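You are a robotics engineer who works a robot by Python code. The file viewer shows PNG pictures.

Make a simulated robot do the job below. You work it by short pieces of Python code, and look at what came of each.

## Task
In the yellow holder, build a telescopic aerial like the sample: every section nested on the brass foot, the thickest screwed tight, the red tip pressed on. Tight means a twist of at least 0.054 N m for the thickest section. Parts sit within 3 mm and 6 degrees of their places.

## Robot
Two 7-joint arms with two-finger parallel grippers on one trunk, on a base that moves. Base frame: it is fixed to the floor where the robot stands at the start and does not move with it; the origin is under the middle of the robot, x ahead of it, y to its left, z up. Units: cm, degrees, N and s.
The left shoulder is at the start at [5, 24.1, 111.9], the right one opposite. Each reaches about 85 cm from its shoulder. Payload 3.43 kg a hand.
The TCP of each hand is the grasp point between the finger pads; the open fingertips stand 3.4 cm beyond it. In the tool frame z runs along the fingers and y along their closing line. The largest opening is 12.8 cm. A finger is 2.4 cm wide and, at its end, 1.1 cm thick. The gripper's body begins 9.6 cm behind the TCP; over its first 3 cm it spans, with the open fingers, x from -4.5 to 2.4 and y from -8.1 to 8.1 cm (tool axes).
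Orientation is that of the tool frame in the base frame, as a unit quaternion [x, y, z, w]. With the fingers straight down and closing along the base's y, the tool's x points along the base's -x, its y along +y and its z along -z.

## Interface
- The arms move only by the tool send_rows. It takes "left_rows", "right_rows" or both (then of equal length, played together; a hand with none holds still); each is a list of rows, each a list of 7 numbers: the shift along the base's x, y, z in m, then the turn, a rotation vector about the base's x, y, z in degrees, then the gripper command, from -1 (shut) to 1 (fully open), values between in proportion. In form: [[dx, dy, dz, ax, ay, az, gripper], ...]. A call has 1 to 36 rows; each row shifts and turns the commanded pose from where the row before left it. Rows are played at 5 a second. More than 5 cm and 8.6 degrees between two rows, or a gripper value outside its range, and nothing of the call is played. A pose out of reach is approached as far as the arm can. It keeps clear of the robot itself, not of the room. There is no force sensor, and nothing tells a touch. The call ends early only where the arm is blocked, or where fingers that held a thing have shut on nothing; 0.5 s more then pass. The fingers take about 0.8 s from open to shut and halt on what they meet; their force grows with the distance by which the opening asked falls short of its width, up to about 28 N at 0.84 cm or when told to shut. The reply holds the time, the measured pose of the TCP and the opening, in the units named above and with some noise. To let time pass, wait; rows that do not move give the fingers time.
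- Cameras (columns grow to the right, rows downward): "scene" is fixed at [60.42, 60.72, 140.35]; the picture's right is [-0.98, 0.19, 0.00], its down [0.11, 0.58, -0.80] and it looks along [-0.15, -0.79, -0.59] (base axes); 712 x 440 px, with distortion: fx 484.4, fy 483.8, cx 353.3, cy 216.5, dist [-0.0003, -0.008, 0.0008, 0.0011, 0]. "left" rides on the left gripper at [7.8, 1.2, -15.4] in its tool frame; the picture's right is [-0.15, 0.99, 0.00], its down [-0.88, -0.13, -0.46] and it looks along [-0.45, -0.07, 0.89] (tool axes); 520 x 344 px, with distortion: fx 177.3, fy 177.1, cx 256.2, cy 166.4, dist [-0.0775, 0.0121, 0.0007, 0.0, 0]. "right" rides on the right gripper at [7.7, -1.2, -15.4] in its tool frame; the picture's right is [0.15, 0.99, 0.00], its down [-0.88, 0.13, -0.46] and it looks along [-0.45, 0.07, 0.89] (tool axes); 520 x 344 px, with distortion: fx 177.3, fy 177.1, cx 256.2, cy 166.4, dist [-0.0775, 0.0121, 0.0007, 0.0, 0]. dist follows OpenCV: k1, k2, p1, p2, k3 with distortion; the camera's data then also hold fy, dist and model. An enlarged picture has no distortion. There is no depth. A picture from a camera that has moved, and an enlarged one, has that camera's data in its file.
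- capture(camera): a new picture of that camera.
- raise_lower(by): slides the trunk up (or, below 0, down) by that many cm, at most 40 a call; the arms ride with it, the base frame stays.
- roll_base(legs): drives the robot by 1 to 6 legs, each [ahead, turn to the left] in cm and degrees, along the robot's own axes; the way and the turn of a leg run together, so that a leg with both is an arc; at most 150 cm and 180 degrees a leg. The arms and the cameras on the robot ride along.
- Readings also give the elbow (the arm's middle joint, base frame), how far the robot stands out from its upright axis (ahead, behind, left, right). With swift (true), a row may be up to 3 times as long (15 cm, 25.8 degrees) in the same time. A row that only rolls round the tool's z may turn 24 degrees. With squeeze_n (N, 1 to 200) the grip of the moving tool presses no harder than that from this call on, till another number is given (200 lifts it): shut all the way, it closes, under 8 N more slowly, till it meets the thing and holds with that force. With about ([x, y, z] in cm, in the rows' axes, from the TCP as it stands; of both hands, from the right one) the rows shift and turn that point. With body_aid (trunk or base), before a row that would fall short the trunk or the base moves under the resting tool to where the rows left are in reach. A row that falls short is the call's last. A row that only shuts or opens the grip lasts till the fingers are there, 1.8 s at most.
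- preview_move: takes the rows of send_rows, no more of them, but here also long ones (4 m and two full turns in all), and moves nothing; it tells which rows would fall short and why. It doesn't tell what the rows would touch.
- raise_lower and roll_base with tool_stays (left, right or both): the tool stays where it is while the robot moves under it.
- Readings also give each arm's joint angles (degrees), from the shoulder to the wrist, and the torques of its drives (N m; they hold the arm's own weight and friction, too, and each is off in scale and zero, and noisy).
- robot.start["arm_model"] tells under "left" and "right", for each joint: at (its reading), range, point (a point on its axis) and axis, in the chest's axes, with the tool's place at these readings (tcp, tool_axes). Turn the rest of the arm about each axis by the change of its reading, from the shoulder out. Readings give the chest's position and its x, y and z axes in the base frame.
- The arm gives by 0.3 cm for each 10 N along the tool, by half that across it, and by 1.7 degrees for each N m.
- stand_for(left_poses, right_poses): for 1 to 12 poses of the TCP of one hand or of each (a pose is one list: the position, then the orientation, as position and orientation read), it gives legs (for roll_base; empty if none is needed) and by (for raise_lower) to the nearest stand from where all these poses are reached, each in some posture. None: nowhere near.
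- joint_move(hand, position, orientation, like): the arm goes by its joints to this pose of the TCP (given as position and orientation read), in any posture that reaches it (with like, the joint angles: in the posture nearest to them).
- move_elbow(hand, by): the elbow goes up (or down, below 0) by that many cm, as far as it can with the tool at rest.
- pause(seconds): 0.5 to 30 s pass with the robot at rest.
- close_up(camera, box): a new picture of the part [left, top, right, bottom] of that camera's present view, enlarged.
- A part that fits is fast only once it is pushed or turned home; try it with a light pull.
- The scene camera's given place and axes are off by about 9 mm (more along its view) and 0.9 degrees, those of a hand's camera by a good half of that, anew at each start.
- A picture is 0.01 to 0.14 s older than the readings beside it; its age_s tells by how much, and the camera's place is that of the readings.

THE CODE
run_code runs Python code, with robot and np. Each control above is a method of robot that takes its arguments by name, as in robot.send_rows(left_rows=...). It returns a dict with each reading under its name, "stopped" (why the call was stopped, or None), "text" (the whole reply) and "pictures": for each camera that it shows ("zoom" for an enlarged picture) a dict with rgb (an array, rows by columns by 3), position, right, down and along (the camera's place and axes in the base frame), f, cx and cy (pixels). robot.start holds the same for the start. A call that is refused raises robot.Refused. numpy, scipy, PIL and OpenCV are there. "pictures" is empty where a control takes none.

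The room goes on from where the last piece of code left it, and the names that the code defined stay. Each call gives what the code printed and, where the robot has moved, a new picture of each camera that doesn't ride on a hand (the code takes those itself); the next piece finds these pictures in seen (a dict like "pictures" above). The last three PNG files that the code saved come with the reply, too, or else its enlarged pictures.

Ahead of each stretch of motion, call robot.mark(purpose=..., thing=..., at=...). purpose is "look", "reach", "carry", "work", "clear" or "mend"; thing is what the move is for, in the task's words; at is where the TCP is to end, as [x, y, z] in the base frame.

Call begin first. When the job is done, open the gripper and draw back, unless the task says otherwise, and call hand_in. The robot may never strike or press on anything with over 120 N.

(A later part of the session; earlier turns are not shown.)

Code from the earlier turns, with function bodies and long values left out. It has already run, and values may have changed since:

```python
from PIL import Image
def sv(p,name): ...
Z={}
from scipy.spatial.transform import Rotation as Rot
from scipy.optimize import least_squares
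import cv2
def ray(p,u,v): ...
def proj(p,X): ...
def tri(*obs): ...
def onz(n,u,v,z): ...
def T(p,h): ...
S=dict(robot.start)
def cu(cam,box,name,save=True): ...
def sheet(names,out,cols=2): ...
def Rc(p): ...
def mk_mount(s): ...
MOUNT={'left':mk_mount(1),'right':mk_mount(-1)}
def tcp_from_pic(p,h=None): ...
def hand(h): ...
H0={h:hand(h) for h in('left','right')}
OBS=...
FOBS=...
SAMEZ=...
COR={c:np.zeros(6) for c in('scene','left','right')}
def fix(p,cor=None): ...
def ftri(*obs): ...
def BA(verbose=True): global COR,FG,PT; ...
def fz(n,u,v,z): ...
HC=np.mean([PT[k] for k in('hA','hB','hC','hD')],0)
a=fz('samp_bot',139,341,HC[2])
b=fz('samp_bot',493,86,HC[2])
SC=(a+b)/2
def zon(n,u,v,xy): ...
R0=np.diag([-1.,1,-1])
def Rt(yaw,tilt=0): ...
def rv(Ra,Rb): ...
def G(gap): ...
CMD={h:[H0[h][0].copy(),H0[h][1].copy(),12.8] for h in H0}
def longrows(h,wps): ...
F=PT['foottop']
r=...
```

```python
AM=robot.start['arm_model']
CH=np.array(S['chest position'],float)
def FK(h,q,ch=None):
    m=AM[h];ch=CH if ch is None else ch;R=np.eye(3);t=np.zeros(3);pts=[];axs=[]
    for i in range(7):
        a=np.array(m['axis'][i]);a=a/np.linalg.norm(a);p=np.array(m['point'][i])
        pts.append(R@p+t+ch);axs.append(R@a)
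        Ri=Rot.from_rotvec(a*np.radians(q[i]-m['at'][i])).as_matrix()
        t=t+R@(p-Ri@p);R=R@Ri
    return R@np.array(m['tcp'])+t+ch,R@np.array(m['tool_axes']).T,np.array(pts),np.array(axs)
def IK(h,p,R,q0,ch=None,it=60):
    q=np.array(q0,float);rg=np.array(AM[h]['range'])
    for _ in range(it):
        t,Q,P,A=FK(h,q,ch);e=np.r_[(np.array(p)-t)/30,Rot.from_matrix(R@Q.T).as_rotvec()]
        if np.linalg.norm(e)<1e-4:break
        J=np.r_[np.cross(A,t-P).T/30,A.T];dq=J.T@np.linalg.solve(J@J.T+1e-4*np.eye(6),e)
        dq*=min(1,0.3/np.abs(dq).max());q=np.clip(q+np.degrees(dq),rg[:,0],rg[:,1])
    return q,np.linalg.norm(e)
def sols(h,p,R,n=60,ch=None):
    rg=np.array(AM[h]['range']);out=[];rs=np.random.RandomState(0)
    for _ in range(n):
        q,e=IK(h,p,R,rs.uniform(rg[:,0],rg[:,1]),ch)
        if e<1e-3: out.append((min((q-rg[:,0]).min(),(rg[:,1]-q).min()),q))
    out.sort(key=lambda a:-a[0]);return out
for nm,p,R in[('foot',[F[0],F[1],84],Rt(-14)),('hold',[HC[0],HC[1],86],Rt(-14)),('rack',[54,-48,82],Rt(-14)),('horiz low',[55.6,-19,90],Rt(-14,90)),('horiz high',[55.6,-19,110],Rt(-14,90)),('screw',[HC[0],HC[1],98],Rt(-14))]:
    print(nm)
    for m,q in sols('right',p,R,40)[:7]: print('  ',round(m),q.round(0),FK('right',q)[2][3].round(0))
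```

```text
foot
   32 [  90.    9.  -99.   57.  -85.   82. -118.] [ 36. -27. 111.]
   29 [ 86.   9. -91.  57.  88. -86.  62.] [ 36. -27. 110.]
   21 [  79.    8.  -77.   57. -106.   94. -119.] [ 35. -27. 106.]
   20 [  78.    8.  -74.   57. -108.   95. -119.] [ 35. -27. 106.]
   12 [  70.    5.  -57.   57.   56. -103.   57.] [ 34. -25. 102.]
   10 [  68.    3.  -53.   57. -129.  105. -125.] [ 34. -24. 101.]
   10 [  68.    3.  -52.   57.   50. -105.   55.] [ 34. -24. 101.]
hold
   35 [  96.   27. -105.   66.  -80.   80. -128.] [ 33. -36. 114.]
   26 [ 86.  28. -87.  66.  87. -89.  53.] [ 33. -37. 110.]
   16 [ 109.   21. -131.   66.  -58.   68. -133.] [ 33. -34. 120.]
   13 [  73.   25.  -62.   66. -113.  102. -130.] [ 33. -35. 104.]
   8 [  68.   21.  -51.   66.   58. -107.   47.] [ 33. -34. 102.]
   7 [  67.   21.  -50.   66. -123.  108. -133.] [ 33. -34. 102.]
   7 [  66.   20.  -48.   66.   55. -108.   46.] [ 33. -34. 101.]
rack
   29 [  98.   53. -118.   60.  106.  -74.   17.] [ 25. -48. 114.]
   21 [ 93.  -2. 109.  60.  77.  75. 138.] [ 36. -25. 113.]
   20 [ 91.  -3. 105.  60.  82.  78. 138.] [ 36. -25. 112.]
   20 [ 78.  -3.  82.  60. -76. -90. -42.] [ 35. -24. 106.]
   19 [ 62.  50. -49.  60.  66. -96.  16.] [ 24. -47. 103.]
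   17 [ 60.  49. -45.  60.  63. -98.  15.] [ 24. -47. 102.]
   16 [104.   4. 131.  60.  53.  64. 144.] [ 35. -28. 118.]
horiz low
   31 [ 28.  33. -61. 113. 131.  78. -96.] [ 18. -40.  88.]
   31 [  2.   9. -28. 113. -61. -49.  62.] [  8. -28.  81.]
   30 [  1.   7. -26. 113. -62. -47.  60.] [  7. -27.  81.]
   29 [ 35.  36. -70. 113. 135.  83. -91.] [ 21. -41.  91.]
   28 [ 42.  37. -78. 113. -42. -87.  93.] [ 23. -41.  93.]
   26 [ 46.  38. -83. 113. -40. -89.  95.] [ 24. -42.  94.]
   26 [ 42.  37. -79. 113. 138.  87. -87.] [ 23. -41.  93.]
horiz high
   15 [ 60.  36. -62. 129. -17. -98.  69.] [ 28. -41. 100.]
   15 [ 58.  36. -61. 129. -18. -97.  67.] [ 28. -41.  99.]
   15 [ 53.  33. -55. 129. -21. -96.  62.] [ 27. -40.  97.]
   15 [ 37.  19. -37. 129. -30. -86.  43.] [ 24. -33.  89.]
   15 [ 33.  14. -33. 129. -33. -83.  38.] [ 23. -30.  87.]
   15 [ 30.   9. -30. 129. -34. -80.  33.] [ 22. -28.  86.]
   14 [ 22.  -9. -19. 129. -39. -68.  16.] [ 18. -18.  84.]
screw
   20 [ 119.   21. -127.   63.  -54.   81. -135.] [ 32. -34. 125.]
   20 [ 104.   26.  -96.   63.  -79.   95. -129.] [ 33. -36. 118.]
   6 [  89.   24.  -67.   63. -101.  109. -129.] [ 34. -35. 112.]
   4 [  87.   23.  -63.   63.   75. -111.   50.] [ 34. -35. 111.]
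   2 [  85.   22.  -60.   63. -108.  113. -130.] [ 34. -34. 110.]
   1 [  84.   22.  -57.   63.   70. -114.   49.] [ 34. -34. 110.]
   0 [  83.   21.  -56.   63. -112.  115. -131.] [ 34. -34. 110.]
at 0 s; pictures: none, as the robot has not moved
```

```python
q0=np.array(S['right_joint angles'])
for tgt,R,like in[([50,-16,98],Rt(-14),[86,28,-87,66,87,-89,53]),([54,-39,95],Rt(-14),[80,50,-87,66,87,-89,25]),([54,-39,95],Rt(-14),[80,50,-87,66,-87,89,-155]),([54,-12,94],Rt(-14),[86,28,-87,66,-87,89,-125])]:
    q1,e=IK('right',tgt,R,like);print(q1,e)
    for s in np.linspace(0,1,9):
        t,Q,P,A=FK('right',q0+(q1-q0)*s);print('  ',t.round(0),Q[:,2].round(2),P[3].round(0),P[5].round(0))
print(robot.preview_move(left_rows=longrows('left',[([F[0]-3,F[1]+2,89],Rt(-35,30),4),([F[0]-1.5,F[1]+1,83.6],Rt(-35,30),4),([HC[0]-1.5,HC[1]+1,89],Rt(-35,30),4),([HC[0]-1.5,HC[1]+1,85],Rt(-35,30),4)]))['text'])
```

```text
[  96.577   32.598  -81.771   87.621   95.161 -101.943   69.969] 4.7230825293409396e-08
   [ 34. -38. 110.] [ 0.  0. -1.] [  8. -52. 126.] [ 34. -38. 133.]
   [ 39. -31. 113.] [ 0.26  0.62 -0.74] [  6. -54. 120.] [ 33. -45. 131.]
   [ 45. -30. 123.] [ 0.51  0.85 -0.13] [  6. -55. 115.] [ 33. -50. 126.]
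   [ 53. -36. 129.] [0.7  0.62 0.35] [  9. -55. 110.] [ 36. -50. 121.]
   [ 61. -41. 127.] [0.88 0.27 0.39] [ 13. -54. 106.] [ 40. -48. 118.]
   [ 68. -39. 117.] [0.99 0.14 0.04] [ 19. -51. 105.] [ 45. -42. 116.]
   [ 69. -28. 107.] [ 0.87  0.24 -0.44] [ 24. -48. 107.] [ 48. -34. 117.]
   [ 61. -19.  99.] [ 0.48  0.27 -0.84] [ 29. -44. 110.] [ 50. -25. 119.]
   [ 50. -16.  98.] [ 0.  0. -1.] [ 32. -39. 115.] [ 50. -16. 122.]
[  93.379   51.933  -82.543   72.106   88.877 -100.257   34.215] 1.2114991337484232e-05
   [ 34. -38. 110.] [ 0.  0. -1.] [  8. -52. 126.] [ 34. -38. 133.]
   [ 40. -32. 114.] [ 0.29  0.58 -0.76] [  6. -54. 122.] [ 33. -46. 132.]
   [ 47. -33. 123.] [ 0.59  0.78 -0.2 ] [  5. -55. 117.] [ 33. -51. 128.]
   [ 54. -42. 130.] [0.81 0.53 0.26] [  6. -55. 113.] [ 35. -54. 124.]
   [ 60. -53. 127.] [0.94 0.09 0.33] [  9. -55. 110.] [ 38. -55. 119.]
   [ 65. -58. 116.] [ 0.98 -0.2  -0.01] [ 13. -54. 108.] [ 42. -53. 116.]
   [ 67. -54. 104.] [ 0.85 -0.2  -0.49] [ 18. -52. 108.] [ 47. -49. 115.]
   [ 63. -46.  96.] [ 0.49 -0.07 -0.87] [ 22. -50. 110.] [ 51. -44. 116.]
   [ 54. -39.  95.] [-0. -0. -1.] [ 26. -47. 113.] [ 54. -39. 119.]
[  94.675   52.019  -84.682   72.111  -90.012   99.447 -145.771] 1.5609785694320557e-05
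   [ 34. -38. 110.] [ 0.  0. -1.] [  8. -52. 126.] [ 34. -38. 133.]
   [ 34. -43. 108.] [ 0.05  0.11 -0.99] [  6. -54. 122.] [ 33. -46. 132.]
   [ 35. -46. 105.] [ 0.09  0.21 -0.97] [  5. -55. 117.] [ 33. -51. 128.]
   [ 37. -47. 101.] [ 0.1   0.3  -0.95] [  6. -55. 113.] [ 35. -54. 123.]
   [ 40. -46.  97.] [ 0.08  0.36 -0.93] [  9. -55. 110.] [ 38. -55. 119.]
   [ 43. -44.  94.] [ 0.04  0.36 -0.93] [ 13. -54. 108.] [ 42. -53. 116.]
   [ 47. -42.  93.] [-0.01  0.31 -0.95] [ 18. -52. 108.] [ 47. -49. 115.]
   [ 50. -40.  93.] [-0.02  0.19 -0.98] [ 22. -50. 110.] [ 51. -44. 116.]
   [ 54. -39.  95.] [-0. -0. -1.] [ 26. -47. 114.] [ 54. -39. 119.]
[  94.643   22.926  -86.6     74.981  -87.2     96.129 -113.664] 4.971098976366621e-06
   [ 34. -38. 110.] [ 0.  0. -1.] [  8. -52. 126.] [ 34. -38. 133.]
   [ 34. -42. 107.] [ 0.05  0.18 -0.98] [  6. -54. 120.] [ 33. -47. 130.]
   [ 36. -43. 102.] [ 0.08  0.34 -0.94] [  6. -55. 114.] [ 34. -51. 124.]
   [ 39. -41.  98.] [ 0.06  0.47 -0.88] [ 10. -55. 108.] [ 38. -52. 118.]
   [ 43. -36.  94.] [-0.01  0.54 -0.84] [ 15. -53. 105.] [ 43. -48. 114.]
   [ 46. -29.  92.] [-0.09  0.53 -0.84] [ 21. -50. 103.] [ 48. -41. 112.]
   [ 49. -22.  92.] [-0.14  0.44 -0.89] [ 27. -45. 105.] [ 53. -32. 112.]
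   [ 51. -16.  92.] [-0.12  0.25 -0.96] [ 31. -40. 109.] [ 54. -22. 115.]
   [ 54. -12.  94.] [ 0. -0. -1.] [ 34. -34. 114.] [ 54. -12. 118.]
every row is in reach
at 0 s; pictures: scene
```

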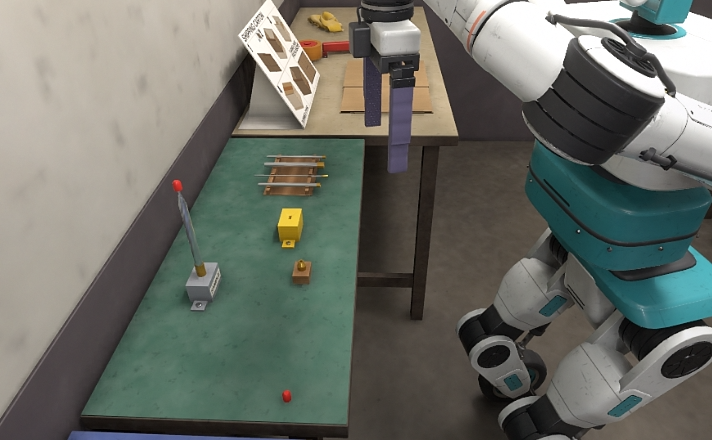

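```python
from scipy.spatial.transform import Slerp
from scipy.ndimage import gaussian_filter1d
def plan(h,wps,v=3.5,w=7.8,blend=0.8,n=None,ramp=2.0):
    # wps: (pos,R,gap); returns poses sampled on a blended path with eased ends
    p,R,g=CMD[h];P=[np.array(p,float)];Rs=[R];Gs=[g];Ts=[0.]
    for wp in wps:
        q,Q,gg=wp[:3];vv=wp[3] if len(wp)>3 else v
        q=np.array(q,float);Q=Rs[-1] if Q is None else Q;gg=Gs[-1] if gg is None else gg
        Ts.append(Ts[-1]+max(np.linalg.norm(q-P[-1])/vv,np.linalg.norm(rv(Rs[-1],Q))/w,1e-3));P.append(q);Rs.append(Q);Gs.append(gg)
    Ts=np.array(Ts);P=np.array(P);sg=blend;pad=ramp*sg if sg>0 else 0
    tt=np.linspace(-pad-2*sg,Ts[-1]+pad+2*sg,1500);tc=np.clip(tt,0,Ts[-1])
    X=np.stack([np.interp(tc,Ts,P[:,k]) for k in range(3)]+[np.interp(tc,Ts,Gs)],1)
    Qs=Slerp(Ts,Rot.from_matrix(np.array(Rs)))(tc).as_quat()
    for i in range(1,len(Qs)):
        if Qs[i]@Qs[i-1]<0:Qs[i]*=-1
    X=np.c_[X,Qs]
    if sg>0:X=gaussian_filter1d(X,sg/(tt[1]-tt[0]),axis=0,mode='nearest',truncate=ramp)
    a,b=-pad*0.6,Ts[-1]+pad*0.6
    n=n or max(1,int(np.ceil(b-a-1e-6)));out=[]
    for t in np.linspace(a,b,n+1)[1:-1]:
        x=np.array([np.interp(t,tt,X[:,k]) for k in range(8)]);out.append((x[:3],Rot.from_quat(x[4:]).as_matrix(),x[3]))
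    out.append((P[-1],Rs[-1],Gs[-1]));return out
def upd(r):
    for k in r:
        if k not in('pictures',):S[k]=r[k]
def report(h):
    t,R=hand(h);c=CMD[h]
    print(h,'t=%.1f'%S['time'],'stopped',S['stopped'],'cmd',c[0].round(2),'cam-cmd',(t-c[0]).round(2),rv(c[1],R).round(2),'read-cmd',(np.array(S[h+'_position'])-c[0]).round(2),'gap',S[h+'_finger_gap'])
    print('   q',S[h+'_joint angles'],'tau',S[h+'_joint torques'],'chest',S['chest position'])
def play(seqs,quiet=False,**kw):
    r=robot.send_rows(**{h+'_rows':longrows(h,s) for h,s in seqs.items()},**kw);upd(r)
    for h,s in seqs.items(): CMD[h]=[np.array(s[-1][0],float),s[-1][1],s[-1][2]]
    if r['stopped']: print(r['text'])
    if not quiet:
        for h in seqs: report(h)
    return r
def go(h,wps,v=3.5,w=7.8,blend=0.8,check=True,**kw):
    s=plan(h,wps,v,w,blend)
    if check:
        t=robot.preview_move(**{h+'_rows':longrows(h,s)})['text']
        if 'every row' not in t: print('NOT MOVED',t);return None
    return play({h:s},**kw)
def grip(h,gap,**kw): return play({h:[(CMD[h][0],CMD[h][1],gap)]},**kw)
def mark(p,t,at): robot.mark(purpose=p,thing=t,at=[round(float(x),2) for x in at])
FULL={}
def look(cam,X,half,name,save=True):
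    # close-up about the base-frame point X, half height in cm
    p=robot.capture(camera=cam)['pictures'][cam];p['cam']=cam;FULL[cam]=p;q=fix(p)
    u,v=proj(q,X);s=half*p['f']/((np.array(X)-q['position'])@q['along']);H,W=p['rgb'].shape[:2]
    z=cu(cam,[max(0,u-s*1.45),max(0,v-s),min(W,u+s*1.45),min(H,v+s)],name,save);z['hands']={h:hand(h) for h in('left','right')};return z
RF=Rt(-45,25)
th=np.radians(25);d=0.3;e=0.45
GF=np.array([1.2-(d*np.cos(th)+e*np.sin(th)),0,3.4-(-d*np.sin(th)+e*np.cos(th))])
gf=np.array([F[0],F[1],81.45]);TF=gf-RF@GF;print(GF,TF)
TH=TF+(HC-np.array([F[0],F[1],80.0]))
print(robot.preview_move(left_rows=longrows('left',[(TF+[0,0,3],RF,3.5),(TF,RF,3.5),(TF+[0,0,6],RF,3.5),(TH+[0,0,4],RF,3.5),(TH,RF,3.5)]))['text'])
pre=TF+[0,0,2.5]
mark('reach','brass foot',TF)
go('left',[(pre+[-1,0.5,4],RF,3.6),(pre,RF,3.6,2.0)])
look('left',gf+[0,0,0.6],2.6,'L1');look('scene',gf+[0,0,1],3,'S1');sv(FULL['left'],'full.png')
```

```text
[0.738 0.    3.119] [56.765 -5.597 84.589]
every row is in reach
left t=2.7 stopped None cmd [56.76 -5.6  87.09] cam-cmd [-0.21 -0.18 -0.1 ] [0.23 0.04 0.  ] read-cmd [-0.12 -0.01 -0.06] gap 3.65
   q [89.2, 10.6, -95.0, 77.0, 80.2, -61.9, 24.5] tau [15.85, -0.5, 6.15, -1.07, -0.14, 0.39, 0.21] chest [-0.02, 0.03, 111.74]
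at 3 s; pictures: scene, L1.png, S1.png, full.png
```

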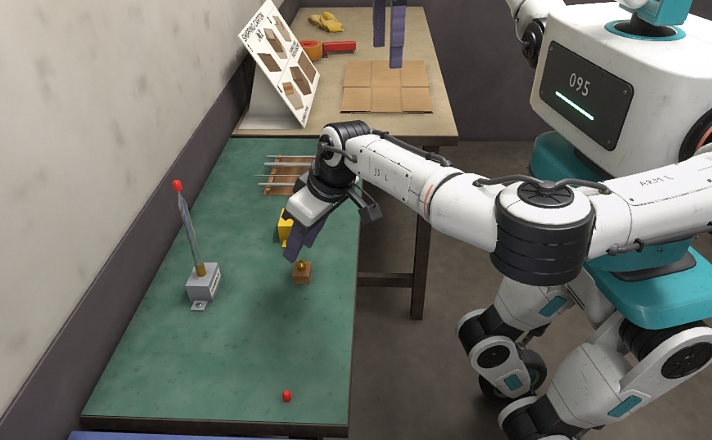

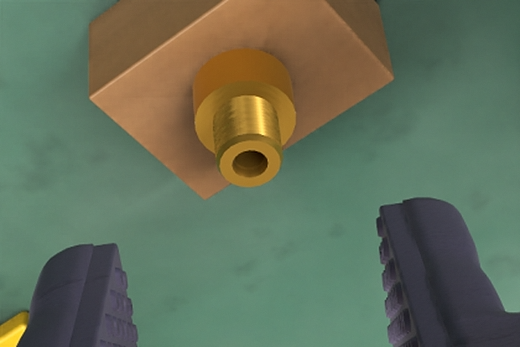

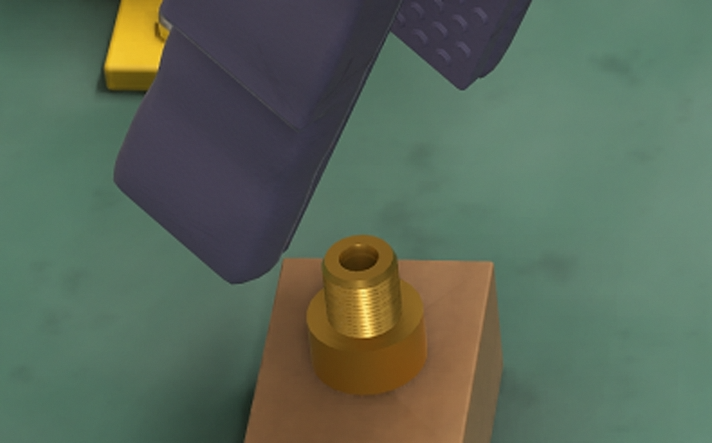

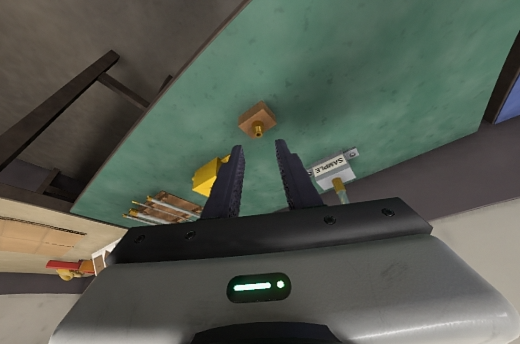

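```python
for k,uv in dict(foottop=(250,163),wB=(90,97),wA=(205,199),wC=(394,77)).items():
    print(k,proj(fix('L1'),PT[k]),uv);OBS[k].append(('L1',*uv))
FOBS+=[('L1','left',1,-1,117,243,3.62),('L1','left',1,1,380,206,3.62),('S1','left',1,-1,463,92,3.62)]
for im,h,sx,sy,u,v,g in FOBS[-3:]:
    t,R=Z[im]['hands'][h];print(im,proj(fix(im),t+R@np.array([sx*FG[0],sy*(g/2+FG[1]-6.4),FG[2]])),u,v)
print(hand('right'),H0['right'],S['right_position'],S['robot x, y, heading'])
BA()
look('left',HC+[0,0,-1],5,'L1h');look('scene',hand('right')[0]+[0,0,-3],7,'S1r');
```

```text
foottop [258.981 167.08 ] (250, 163)
wB [97.991 98.725] (90, 97)
wA [213.504 200.085] (205, 199)
wC [404.266  77.911] (394, 77)
L1 [115.985 242.558] 117 243
L1 [378.053 206.365] 380 206
S1 [467.558  88.066] 463 92
(array([ 33.615, -38.138, 110.037]), array([[-1.   ,  0.001, -0.   ],
       [ 0.001,  1.   , -0.   ],
       [ 0.   , -0.   , -1.   ]])) (array([ 33.615, -38.136, 110.027]), array([[-1.   ,  0.001, -0.   ],
       [ 0.001,  1.   , -0.   ],
       [ 0.   , -0.   , -1.   ]])) [33.6, -38.26, 109.92] [-0.18, -0.15, -0.1]
cost 26.24093163366293 n 187 FG [1.175 6.51  3.404]
scene [ 0.208 -0.141  0.98 ] [ 0.054 -0.142  0.861] [0.115 0.096 0.125]
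left [-0.439  0.27  -0.364] [ 0.452 -0.046 -0.014] [0.024 0.044 0.086]
right [ 0.046 -0.18  -0.309] [1.049 0.12  0.482] [0.035 0.05  0.09 ]
big [('s4t', 'L_rack', [2.9, 0.1]), ('f', 'S1', [-4.0, -0.8])]
hA [ 58.997 -23.037  81.96 ] [0.039 0.053 0.057]
hB [ 55.16  -22.061  81.973] [0.037 0.049 0.058]
hC [ 60.429 -17.283  81.956] [0.038 0.055 0.057]
hD [ 56.59  -16.325  81.949] [0.037 0.05  0.057]
hBb [ 55.139 -22.005  78.055] [0.041 0.055 0.065]
wA [58.029 -8.352 80.012] [0.034 0.039 0.058]
wB [55.18  -7.638 80.017] [0.032 0.036 0.059]
wC [58.987 -4.514 80.011] [0.038 0.04  0.059]
wD [56.123 -3.803 80.016] [0.037 0.038 0.059]
wDb [56.112 -3.797 78.081] [0.039 0.041 0.064]
foottop [57.077 -6.086 81.876] [0.036 0.039 0.065]
bolt1 [ 58.8   -15.539  78.856] [0.039 0.065 0.077]
c1 [54.612 24.085 78.067] [0.069 0.055 0.073]
c2 [ 34.288 -56.787  78.085] [0.072 0.083 0.071]
redtop [62.179 18.532 79.547] [0.066 0.063 0.089]
s1b [ 47.321 -37.404  79.591] [0.053 0.06  0.069]
s2b [ 46.511 -46.248  79.742] [0.058 0.071 0.071]
s3b [ 49.73  -33.438  79.861] [0.045 0.059 0.065]
s4b [ 47.603 -41.908  80.053] [0.054 0.066 0.068]
s1t [ 64.456 -41.646  79.559] [0.055 0.084 0.069]
s2t [ 60.998 -49.806  79.738] [0.064 0.092 0.073]
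s3t [ 63.658 -36.854  79.854] [0.05  0.082 0.067]
s4t [ 61.728 -45.339  80.044] [0.058 0.084 0.069]
at 3 s; pictures: L1h.png, S1r.png
```

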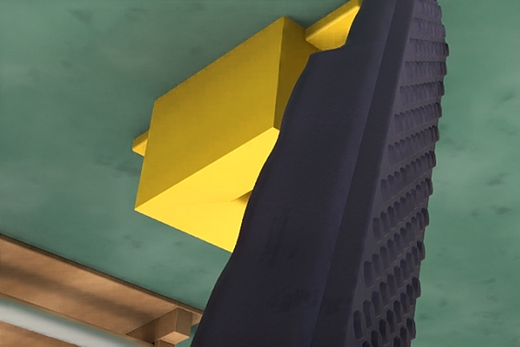

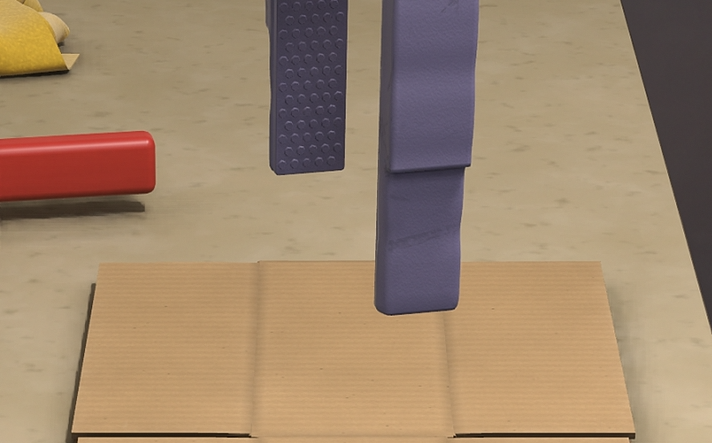

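```python
OBS['hB'].append(('L1h',135,210));OBS['hBb'].append(('L1h',155,98))
FOBS+=[('S1r','right',1,-1,344,170),('S1r','right',-1,-1,276,175)]
for n in Z:
    Z[n]['pid']={'left':'l1' if n in('L1','S1','L1h','S1r') else 'l0','right':'r0'}
PE={};PID={'left':'l1','right':'r0'}
def hfix(p,h,pe=None):
    t,R=p['hands'][h];e=(PE if pe is None else pe).get(p['pid'][h],np.zeros(6));return t+e[:3],Rot.from_rotvec(e[3:]).as_matrix()@R
def fix(p,cor=None,pe=None):
    if isinstance(p,str): p=Z[p]
    c=(cor or COR)[p['cam']];R=Rc(p);q=dict(p)
    o=np.array(p['position'])+R@c[:3];R2=R@Rot.from_rotvec(c[3:]).as_matrix()
    if p['cam']!='scene' and 'pid' in p:
        t,Rh=p['hands'][p['cam']];t2,Rh2=hfix(p,p['cam'],pe);D=Rh2@Rh.T;o=t2+D@(o-t);R2=D@R2
    q['position']=o;q['right'],q['down'],q['along']=R2.T;return q
_look=look
def look(cam,X,half,name,save=True):
    z=_look(cam,X,half,name,save);z['pid']=dict(PID);return z
_play=play;NMOV=[1]
def play(seqs,**kw):
    NMOV[0]+=1
    for h in seqs: PID[h]=h[0]+str(NMOV[0])
    return _play(seqs,**kw)
def BA(verbose=True):
    global COR,PT,FG,PE
    names=list(OBS);pids=sorted({Z[im]['pid'][Z[im]['cam']] for n in names for im,_,_ in OBS[n] if Z[im]['cam']!='scene'}|{Z[f[0]]['pid'][f[1]] for f in FOBS})
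    k=21+6*len(pids)
    X0=np.concatenate([COR[c] for c in('scene','left','right')]+[FG]+[PE.get(i,np.zeros(6)) for i in pids]+[ftri(*OBS[n])[0] for n in names])
    def un(x): return {c:x[6*i:6*i+6] for i,c in enumerate(('scene','left','right'))},x[18:21],dict(zip(pids,x[21:k].reshape(-1,6))),dict(zip(names,x[k:].reshape(-1,3)))
    def res(x,lab=None):
        cor,fg,pe,P=un(x);r=[];F={}
        def g(n):
            if n not in F:F[n]=fix(n,cor,pe)
            return F[n]
        for n in names:
            for im,u,v in OBS[n]:
                e=proj(g(im),P[n])-[u,v];r+=list(e/1.0)
                if lab is not None: lab.append((n,im,e))
        for im,h,sx,sy,u,v,*gap in FOBS:
            t,R=hfix(Z[im],h,pe);hw=fg[1] if not gap else gap[0]/2+fg[1]-6.4
            e=proj(g(im),t+R@np.array([sx*fg[0],sy*hw,fg[2]]))-[u,v];r+=list(e/2)
            if lab is not None: lab.append(('f',im,e))
        for s in SAMEZ:
            z=np.array([P[n][2] for n in s]);r+=list((z-z.mean())/0.02)
        r+=list(cor['scene']/np.array([.5,.5,.8,.01,.01,.01]))
        for c in('left','right'): r+=list(cor[c]/np.array([.3,.3,.45,.006,.006,.006]))
        for i in pids: r+=list(pe[i]/np.array([.1,.1,.1,.002,.002,.002]))
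        r+=list((fg-[1.2,6.48,3.4])/[.05,.06,.05])
        return np.array(r)
    s=least_squares(res,X0,loss='soft_l1',x_scale='jac');x=s.x
    COR,FG,PE,PT=un(x)
    lab=[];res(x,lab)
    print('cost',round(s.cost,1),'n',len(s.fun),'FG',FG)
    for i,c in enumerate(COR): print(c,COR[c][:3],np.degrees(COR[c][3:]))
    for i in pids: print(i,PE[i][:3],np.degrees(PE[i][3:]))
    print('big',[(a,b,e.round(1).tolist()) for a,b,e in lab if np.abs(e).max()>2.5])
    if verbose: print({n:PT[n].round(2).tolist() for n in names})
BA()
t,R=hfix(Z['L1'],'left');print('true hand',t)
WZ=np.mean([PT[k][2] for k in('wA','wB','wC','wD')]);F=PT['foottop']
gf=np.array([F[0],F[1],WZ+1.45]);print('needed shift',gf-R@GF-t)
```

```text
cost 25.4 n 213 FG [1.176 6.511 3.408]
scene [ 0.283 -0.22   0.783] [-0.019 -0.241  0.963]
left [-0.5    0.204 -0.4  ] [0.252 0.106 0.   ]
right [ 0.076 -0.302 -0.276] [0.718 0.039 0.402]
l0 [ 0.009 -0.054 -0.014] [-0.029  0.054  0.008]
l1 [0.075 0.05  0.038] [-0.005 -0.03   0.052]
r0 [-0.069  0.013 -0.024] [ 0.015  0.032 -0.033]
big [('s4t', 'L_rack', [2.9, 0.3]), ('f', 'L_f1', [0.9, -2.6])]
{'hA': [59.12, -23.02, 81.97], 'hB': [55.28, -22.05, 81.97], 'hC': [60.56, -17.26, 81.96], 'hD': [56.71, -16.3, 81.96], 'hBb': [55.27, -22.0, 78.01], 'wA': [58.16, -8.37, 79.97], 'wB': [55.3, -7.66, 79.97], 'wC': [59.12, -4.52, 79.97], 'wD': [56.24, -3.82, 79.97], 'wDb': [56.24, -3.81, 78.02], 'foottop': [57.2, -6.1, 81.83], 'bolt1': [58.93, -15.57, 78.81], 'c1': [54.72, 24.14, 78.01], 'c2': [34.41, -56.79, 78.02], 'redtop': [62.31, 18.59, 79.54], 's1b': [47.44, -37.41, 79.57], 's2b': [46.63, -46.25, 79.71], 's3b': [49.85, -33.44, 79.84], 's4b': [47.72, -41.91, 80.03], 's1t': [64.61, -41.67, 79.55], 's2t': [61.15, -49.85, 79.72], 's3t': [63.81, -36.88, 79.84], 's4t': [61.88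, -45.36, 80.03]}
true hand [56.628 -5.725 87.029]
needed shift [ 0.114  0.068 -2.469]
at 3 s; pictures: none, as the robot has not moved
```

```python
TF=CMD['left'][0]+[0.114,0.068,-2.47]
mark('reach','brass foot',TF)
s=plan('left',[(TF,RF,2.4,1.2)],blend=0.6)+[(TF,RF,0)]
play({'left':s},squeeze_n=16)
look('left',gf+[0,0,-0.3],2.6,'L2');look('scene',gf+[0,0,0],3,'S2');
```

```text
left t=4.7 stopped None cmd [56.88 -5.53 84.62] cam-cmd [ 0.02 -0.01 -0.03] [ 0.24 -0.05  0.12] read-cmd [ 0.04 -0.08  0.1 ] gap 0.95
   q [86.8, 10.3, -95.9, 76.0, 78.3, -60.0, 24.3] tau [16.59, -0.38, 5.84, -1.0, -0.08, 0.4, 0.11] chest [-0.02, 0.03, 111.74]
at 5 s; pictures: scene, L2.png, S2.png
```

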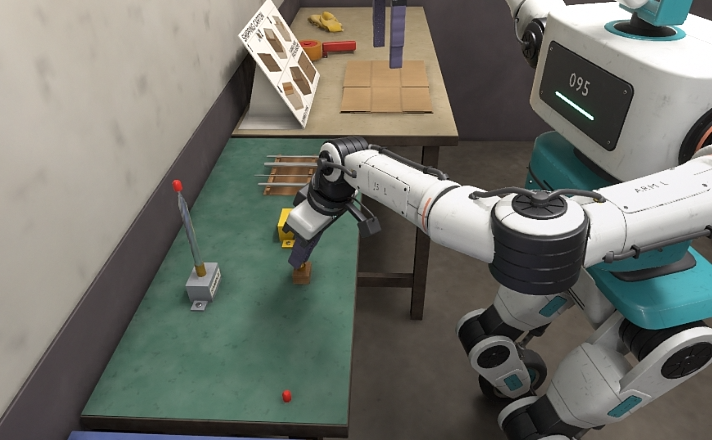

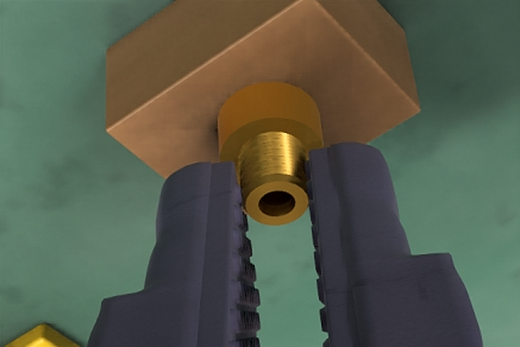

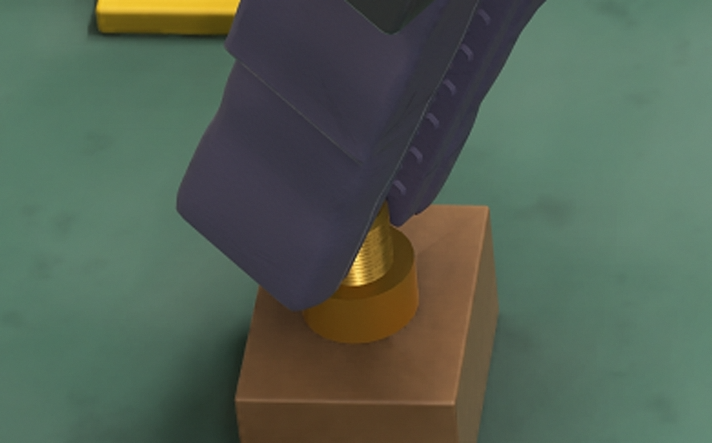

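```python
for k,uv in dict(wB=(490,206),wC=(236,400),wD=(457,405)).items(): print(k,proj(fix('S2'),PT[k]),uv)
for k,uv in dict(foottop=(277,204),wB=(106,130),wC=(421,111)).items(): print(k,proj(fix('L2'),PT[k]),uv)
def circ(c,r,axis=(0,0,1),n=60):
    a=np.array(axis,float);a/=np.linalg.norm(a);u=np.cross(a,[0.3,1,0.1]);u/=np.linalg.norm(u);w=np.cross(a,u)
    t=np.linspace(0,2*np.pi,n);return np.array(c)+r*(np.outer(np.cos(t),u)+np.outer(np.sin(t),w))
def overlay(n,curves,out=None,k=2):
    p=fix(n);im=cv2.resize(np.asarray(p['rgb']).astype(np.uint8),None,fx=k,fy=k,interpolation=cv2.INTER_CUBIC)
    for c in curves:
        for u,v in np.atleast_2d(proj(p,c)):
            if abs(u)<5000 and abs(v)<5000: cv2.circle(im,(int(round((u+.5)*k-.5)),int(round((v+.5)*k-.5))),1,(0,255,255),-1)
    Image.fromarray(im).save(out or n+'_o.png')
cs=[circ([F[0],F[1],WZ],0.8),circ([F[0],F[1],WZ+0.8],0.8),circ(F,0.27,n=20)]
overlay('S1',cs);overlay('S2',cs)
```

```text
wB [488.046 206.305] (490, 206)
wC [236.196 400.007] (236, 400)
wD [455.342 403.699] (457, 405)
foottop [263.15  207.957] (277, 204)
wB [ 98.379 132.749] (106, 130)
wC [412.722 111.35 ] (421, 111)
at 5 s; pictures: S1_o.png, S2_o.png
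```

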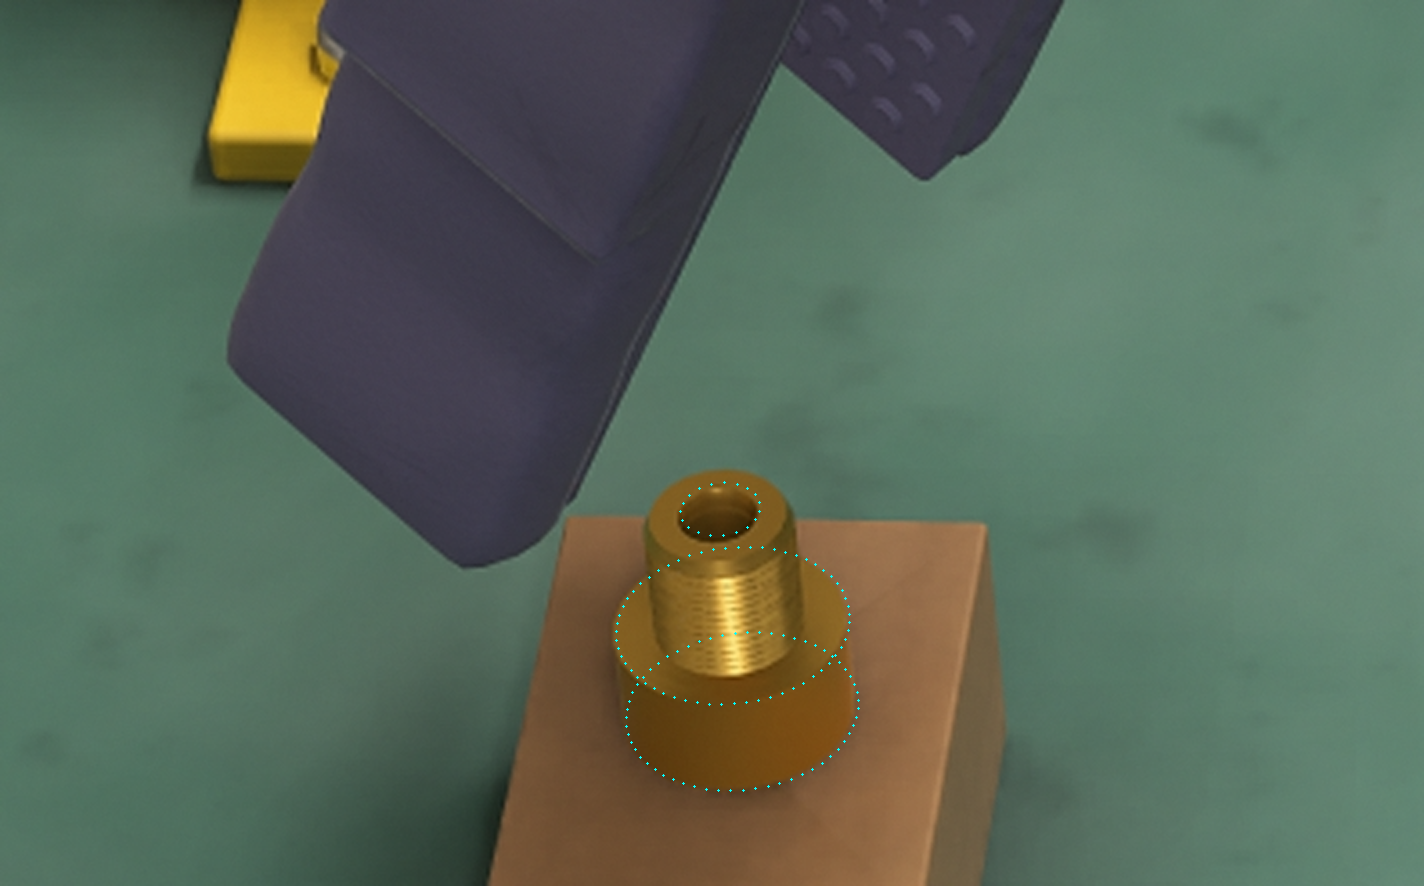

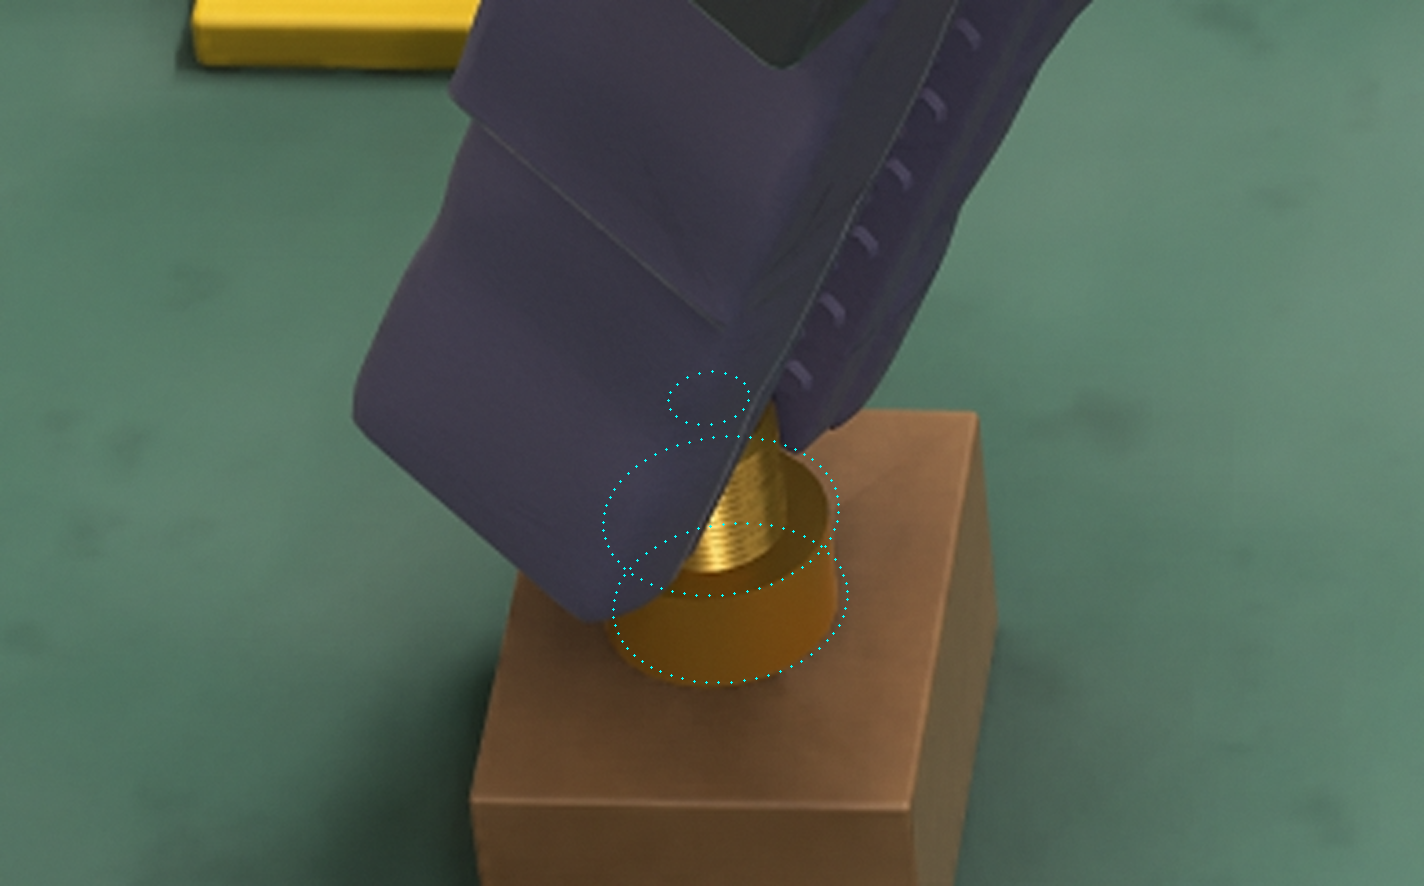

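```python
HC=np.mean([PT[k] for k in('hA','hB','hC','hD')],0);WC=np.mean([PT[k] for k in('wA','wB','wC','wD')],0)
TH=TF+HC-WC-[0.05,0.03,0]
mark('carry','brass foot',TH)
go('left',[(TF+[0,0,3.0],RF,0,1.2),(TF+[0,-0.5,5.2],RF,0,2.5),(TH+[0,1,3.3],RF,0,3.0),(TH+[0,0,2.4],RF,0,1.2)],blend=0.7)
look('left',HC+[0,0,1.2],3.8,'L3');look('scene',HC+[0,0,1],3,'S3');
```

```text
left t=7.2 stopped None cmd [ 57.54 -19.12  89.01] cam-cmd [-0.08 -0.03  0.03] [0.29 0.02 0.08] read-cmd [-0.17  0.   -0.1 ] gap 0.94
   q [88.8, -17.4, -91.0, 43.2, 82.3, -65.0, 17.4] tau [15.82, 0.58, 3.91, -0.4, -0.19, 0.48, 0.16] chest [0.06, 0.07, 111.79]
at 7 s; pictures: scene, L3.png, S3.png
```

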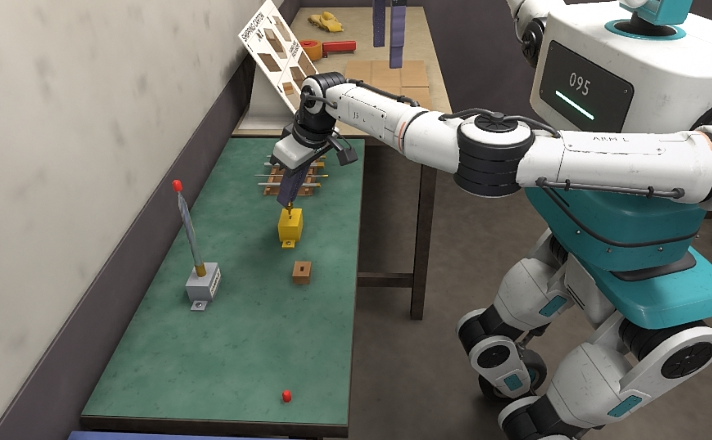

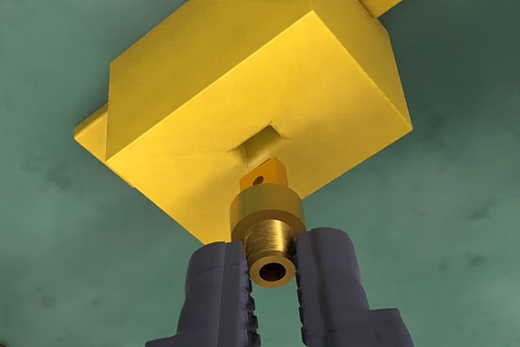

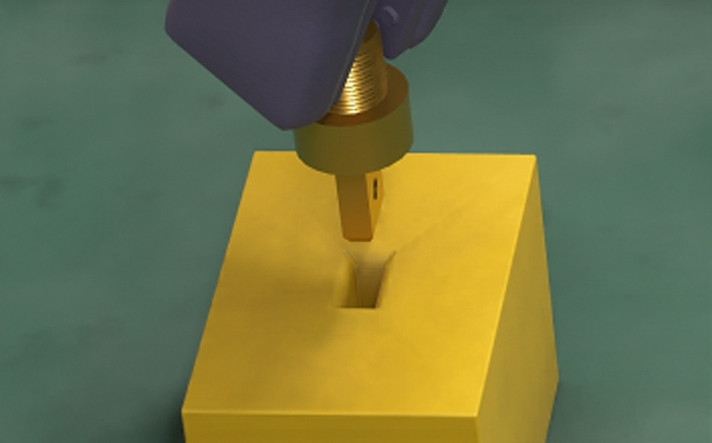

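```python
for k,uv in dict(hB=(106,162),hD=(312,10),hC=(412,128)).items():
    print(k,proj(fix('L3'),PT[k]),uv);OBS[k].append(('L3',*uv))
for k,uv in dict(hA=(253,151),hB=(535,155),hC=(182,410),hD=(478,416)).items():
    print(k,proj(fix('S3'),PT[k]),uv);OBS[k].append(('S3',*uv))
OBS['foottop'][0]=('S1',358,257)
for k,uv in dict(wB=(106,130),wC=(421,111)).items(): OBS[k].append(('L2',*uv))
BA(False)
HC=np.mean([PT[k] for k in('hA','hB','hC','hD')],0);print(HC,PT['foottop'],PT['wA'])
RB=Rot.from_euler('z',-14,degrees=True).as_matrix()
for o in[(('L3',275,156),('S3',371,241)),(('L3',240,180),('S3',383,203))]:
    X,e=ftri(*o);print(RB.T@(X-HC),e)
look('left',HC+[0,0,1.7],2.0,'L3b');look('scene',HC+[0,0,1.4],2.2,'S3b');
def box(c,hx,hy,R=RB):
    k=np.array([[1,1],[1,-1],[-1,-1],[-1,1],[1,1]])*[hx,hy];P=np.concatenate([np.linspace(k[i],k[i+1],10) for i in range(4)]);return np.array(c)+np.c_[P,np.zeros(len(P))]@R.T
cs=[circ(HC+[0,0,2.4],0.78),circ(HC+[0,0,3.2],0.78),circ(HC+[0,0,4.2],0.27,n=20),box(HC+[0,0,0.8],0.2,0.5),box(HC,0.33,0.63)]
overlay('L3b',cs);overlay('S3b',cs)
```

```text
hB [103.897 158.45 ] (106, 162)
hD [309.723   5.644] (312, 10)
hC [410.569 125.42 ] (412, 128)
hA [254.175 151.908] (253, 151)
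hB [534.957 155.718] (535, 155)
hC [182.285 410.491] (182, 410)
hD [477.227 415.4  ] (478, 416)
cost 26.0 n 243 FG [1.177 6.516 3.405]
scene [ 0.259 -0.214  0.688] [-0.024 -0.25   0.982]
left [-0.502  0.189 -0.424] [ 0.205  0.109 -0.004]
right [ 0.075 -0.311 -0.293] [0.687 0.041 0.405]
l0 [ 0.04  -0.033 -0.003] [-0.021  0.074  0.003]
l1 [0.127 0.073 0.033] [-0.014 -0.045  0.036]
l2 [-0.028 -0.072 -0.001] [-0.026  0.027  0.033]
l3 [-0.035  0.043 -0.011] [ 0.008 -0.011 -0.008]
r0 [-0.05   0.001 -0.019] [ 0.013  0.03  -0.035]
big [('s4t', 'L_rack', [2.9, 0.3]), ('f', 'L_f1', [1.1, -2.6])]
[ 57.974 -19.656  81.967] [57.279 -6.1   81.766] [58.215 -8.356 79.967]
[-0.297  0.598  1.121] [0.017 0.017]
[-0.276 -0.421  1.05 ] [0.056 0.056]
at 7 s; pictures: S3b.png, L3b_o.png, S3b_o.png
```

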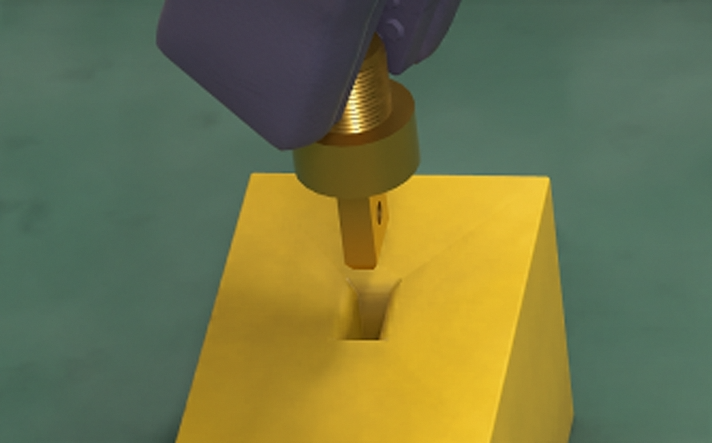

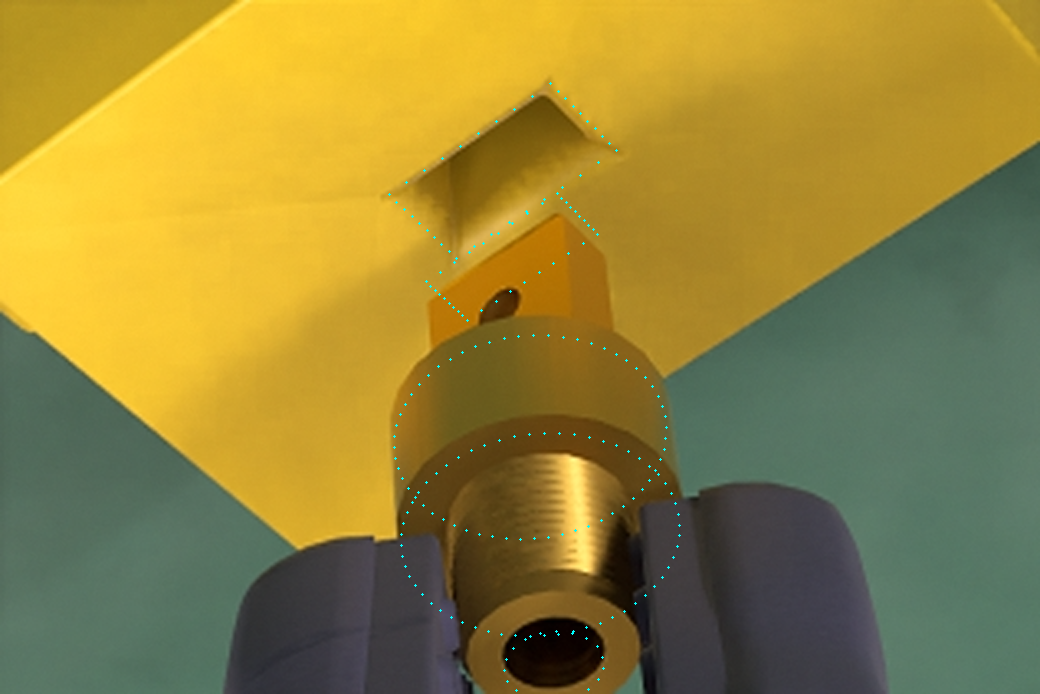

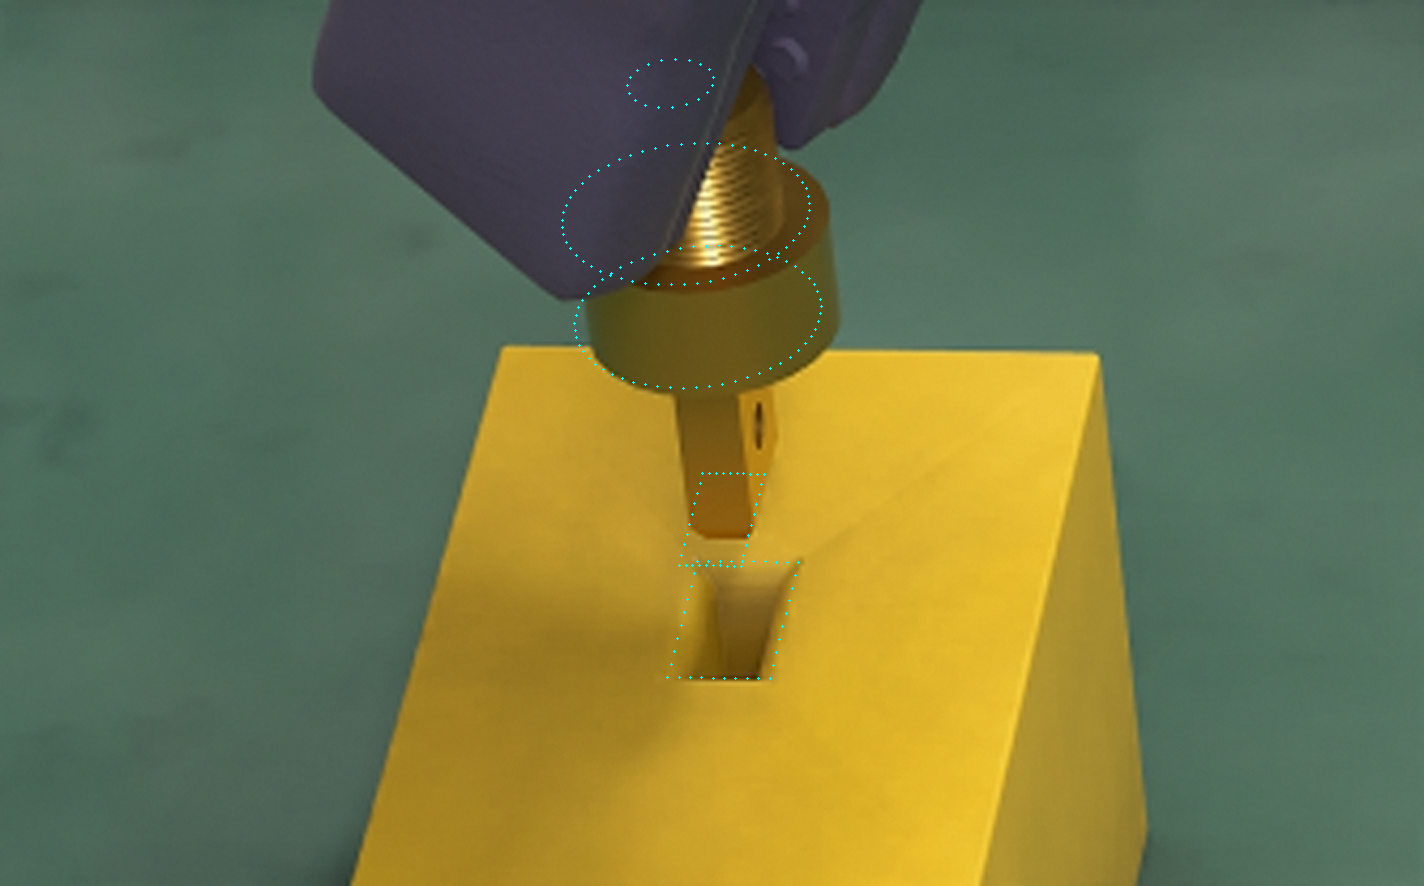

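```python
TH=TH+RB@np.array([0.09,-0.07,0])
mark('carry','brass foot',TH)
go('left',[(TH+[0,0,1.9],RF,0,0.5),(TH+[0,0,-0.1],RF,0,0.5)],blend=0.5)
look('left',HC+[0,0,0.7],2.0,'L4',0);look('scene',HC+[0,0,0.7],2.2,'S4',0);
cs=[circ(HC,0.78),circ(HC+[0,0,0.8],0.78),circ(HC+[0,0,1.8],0.27,n=20)]
overlay('L4',cs);overlay('S4',cs)
```

```text
NOT MOVED left hand would fall short: row 6 (row 6: the arm would meet the robot's body; short by 0.4 cm and 0.0 degrees; the last pose is in reach with the trunk moved by -5.0 cm; with body_aid the robot looks for a place from which the rows are in reach)
at 7 s; pictures: scene, L4_o.png, S4_o.png
```

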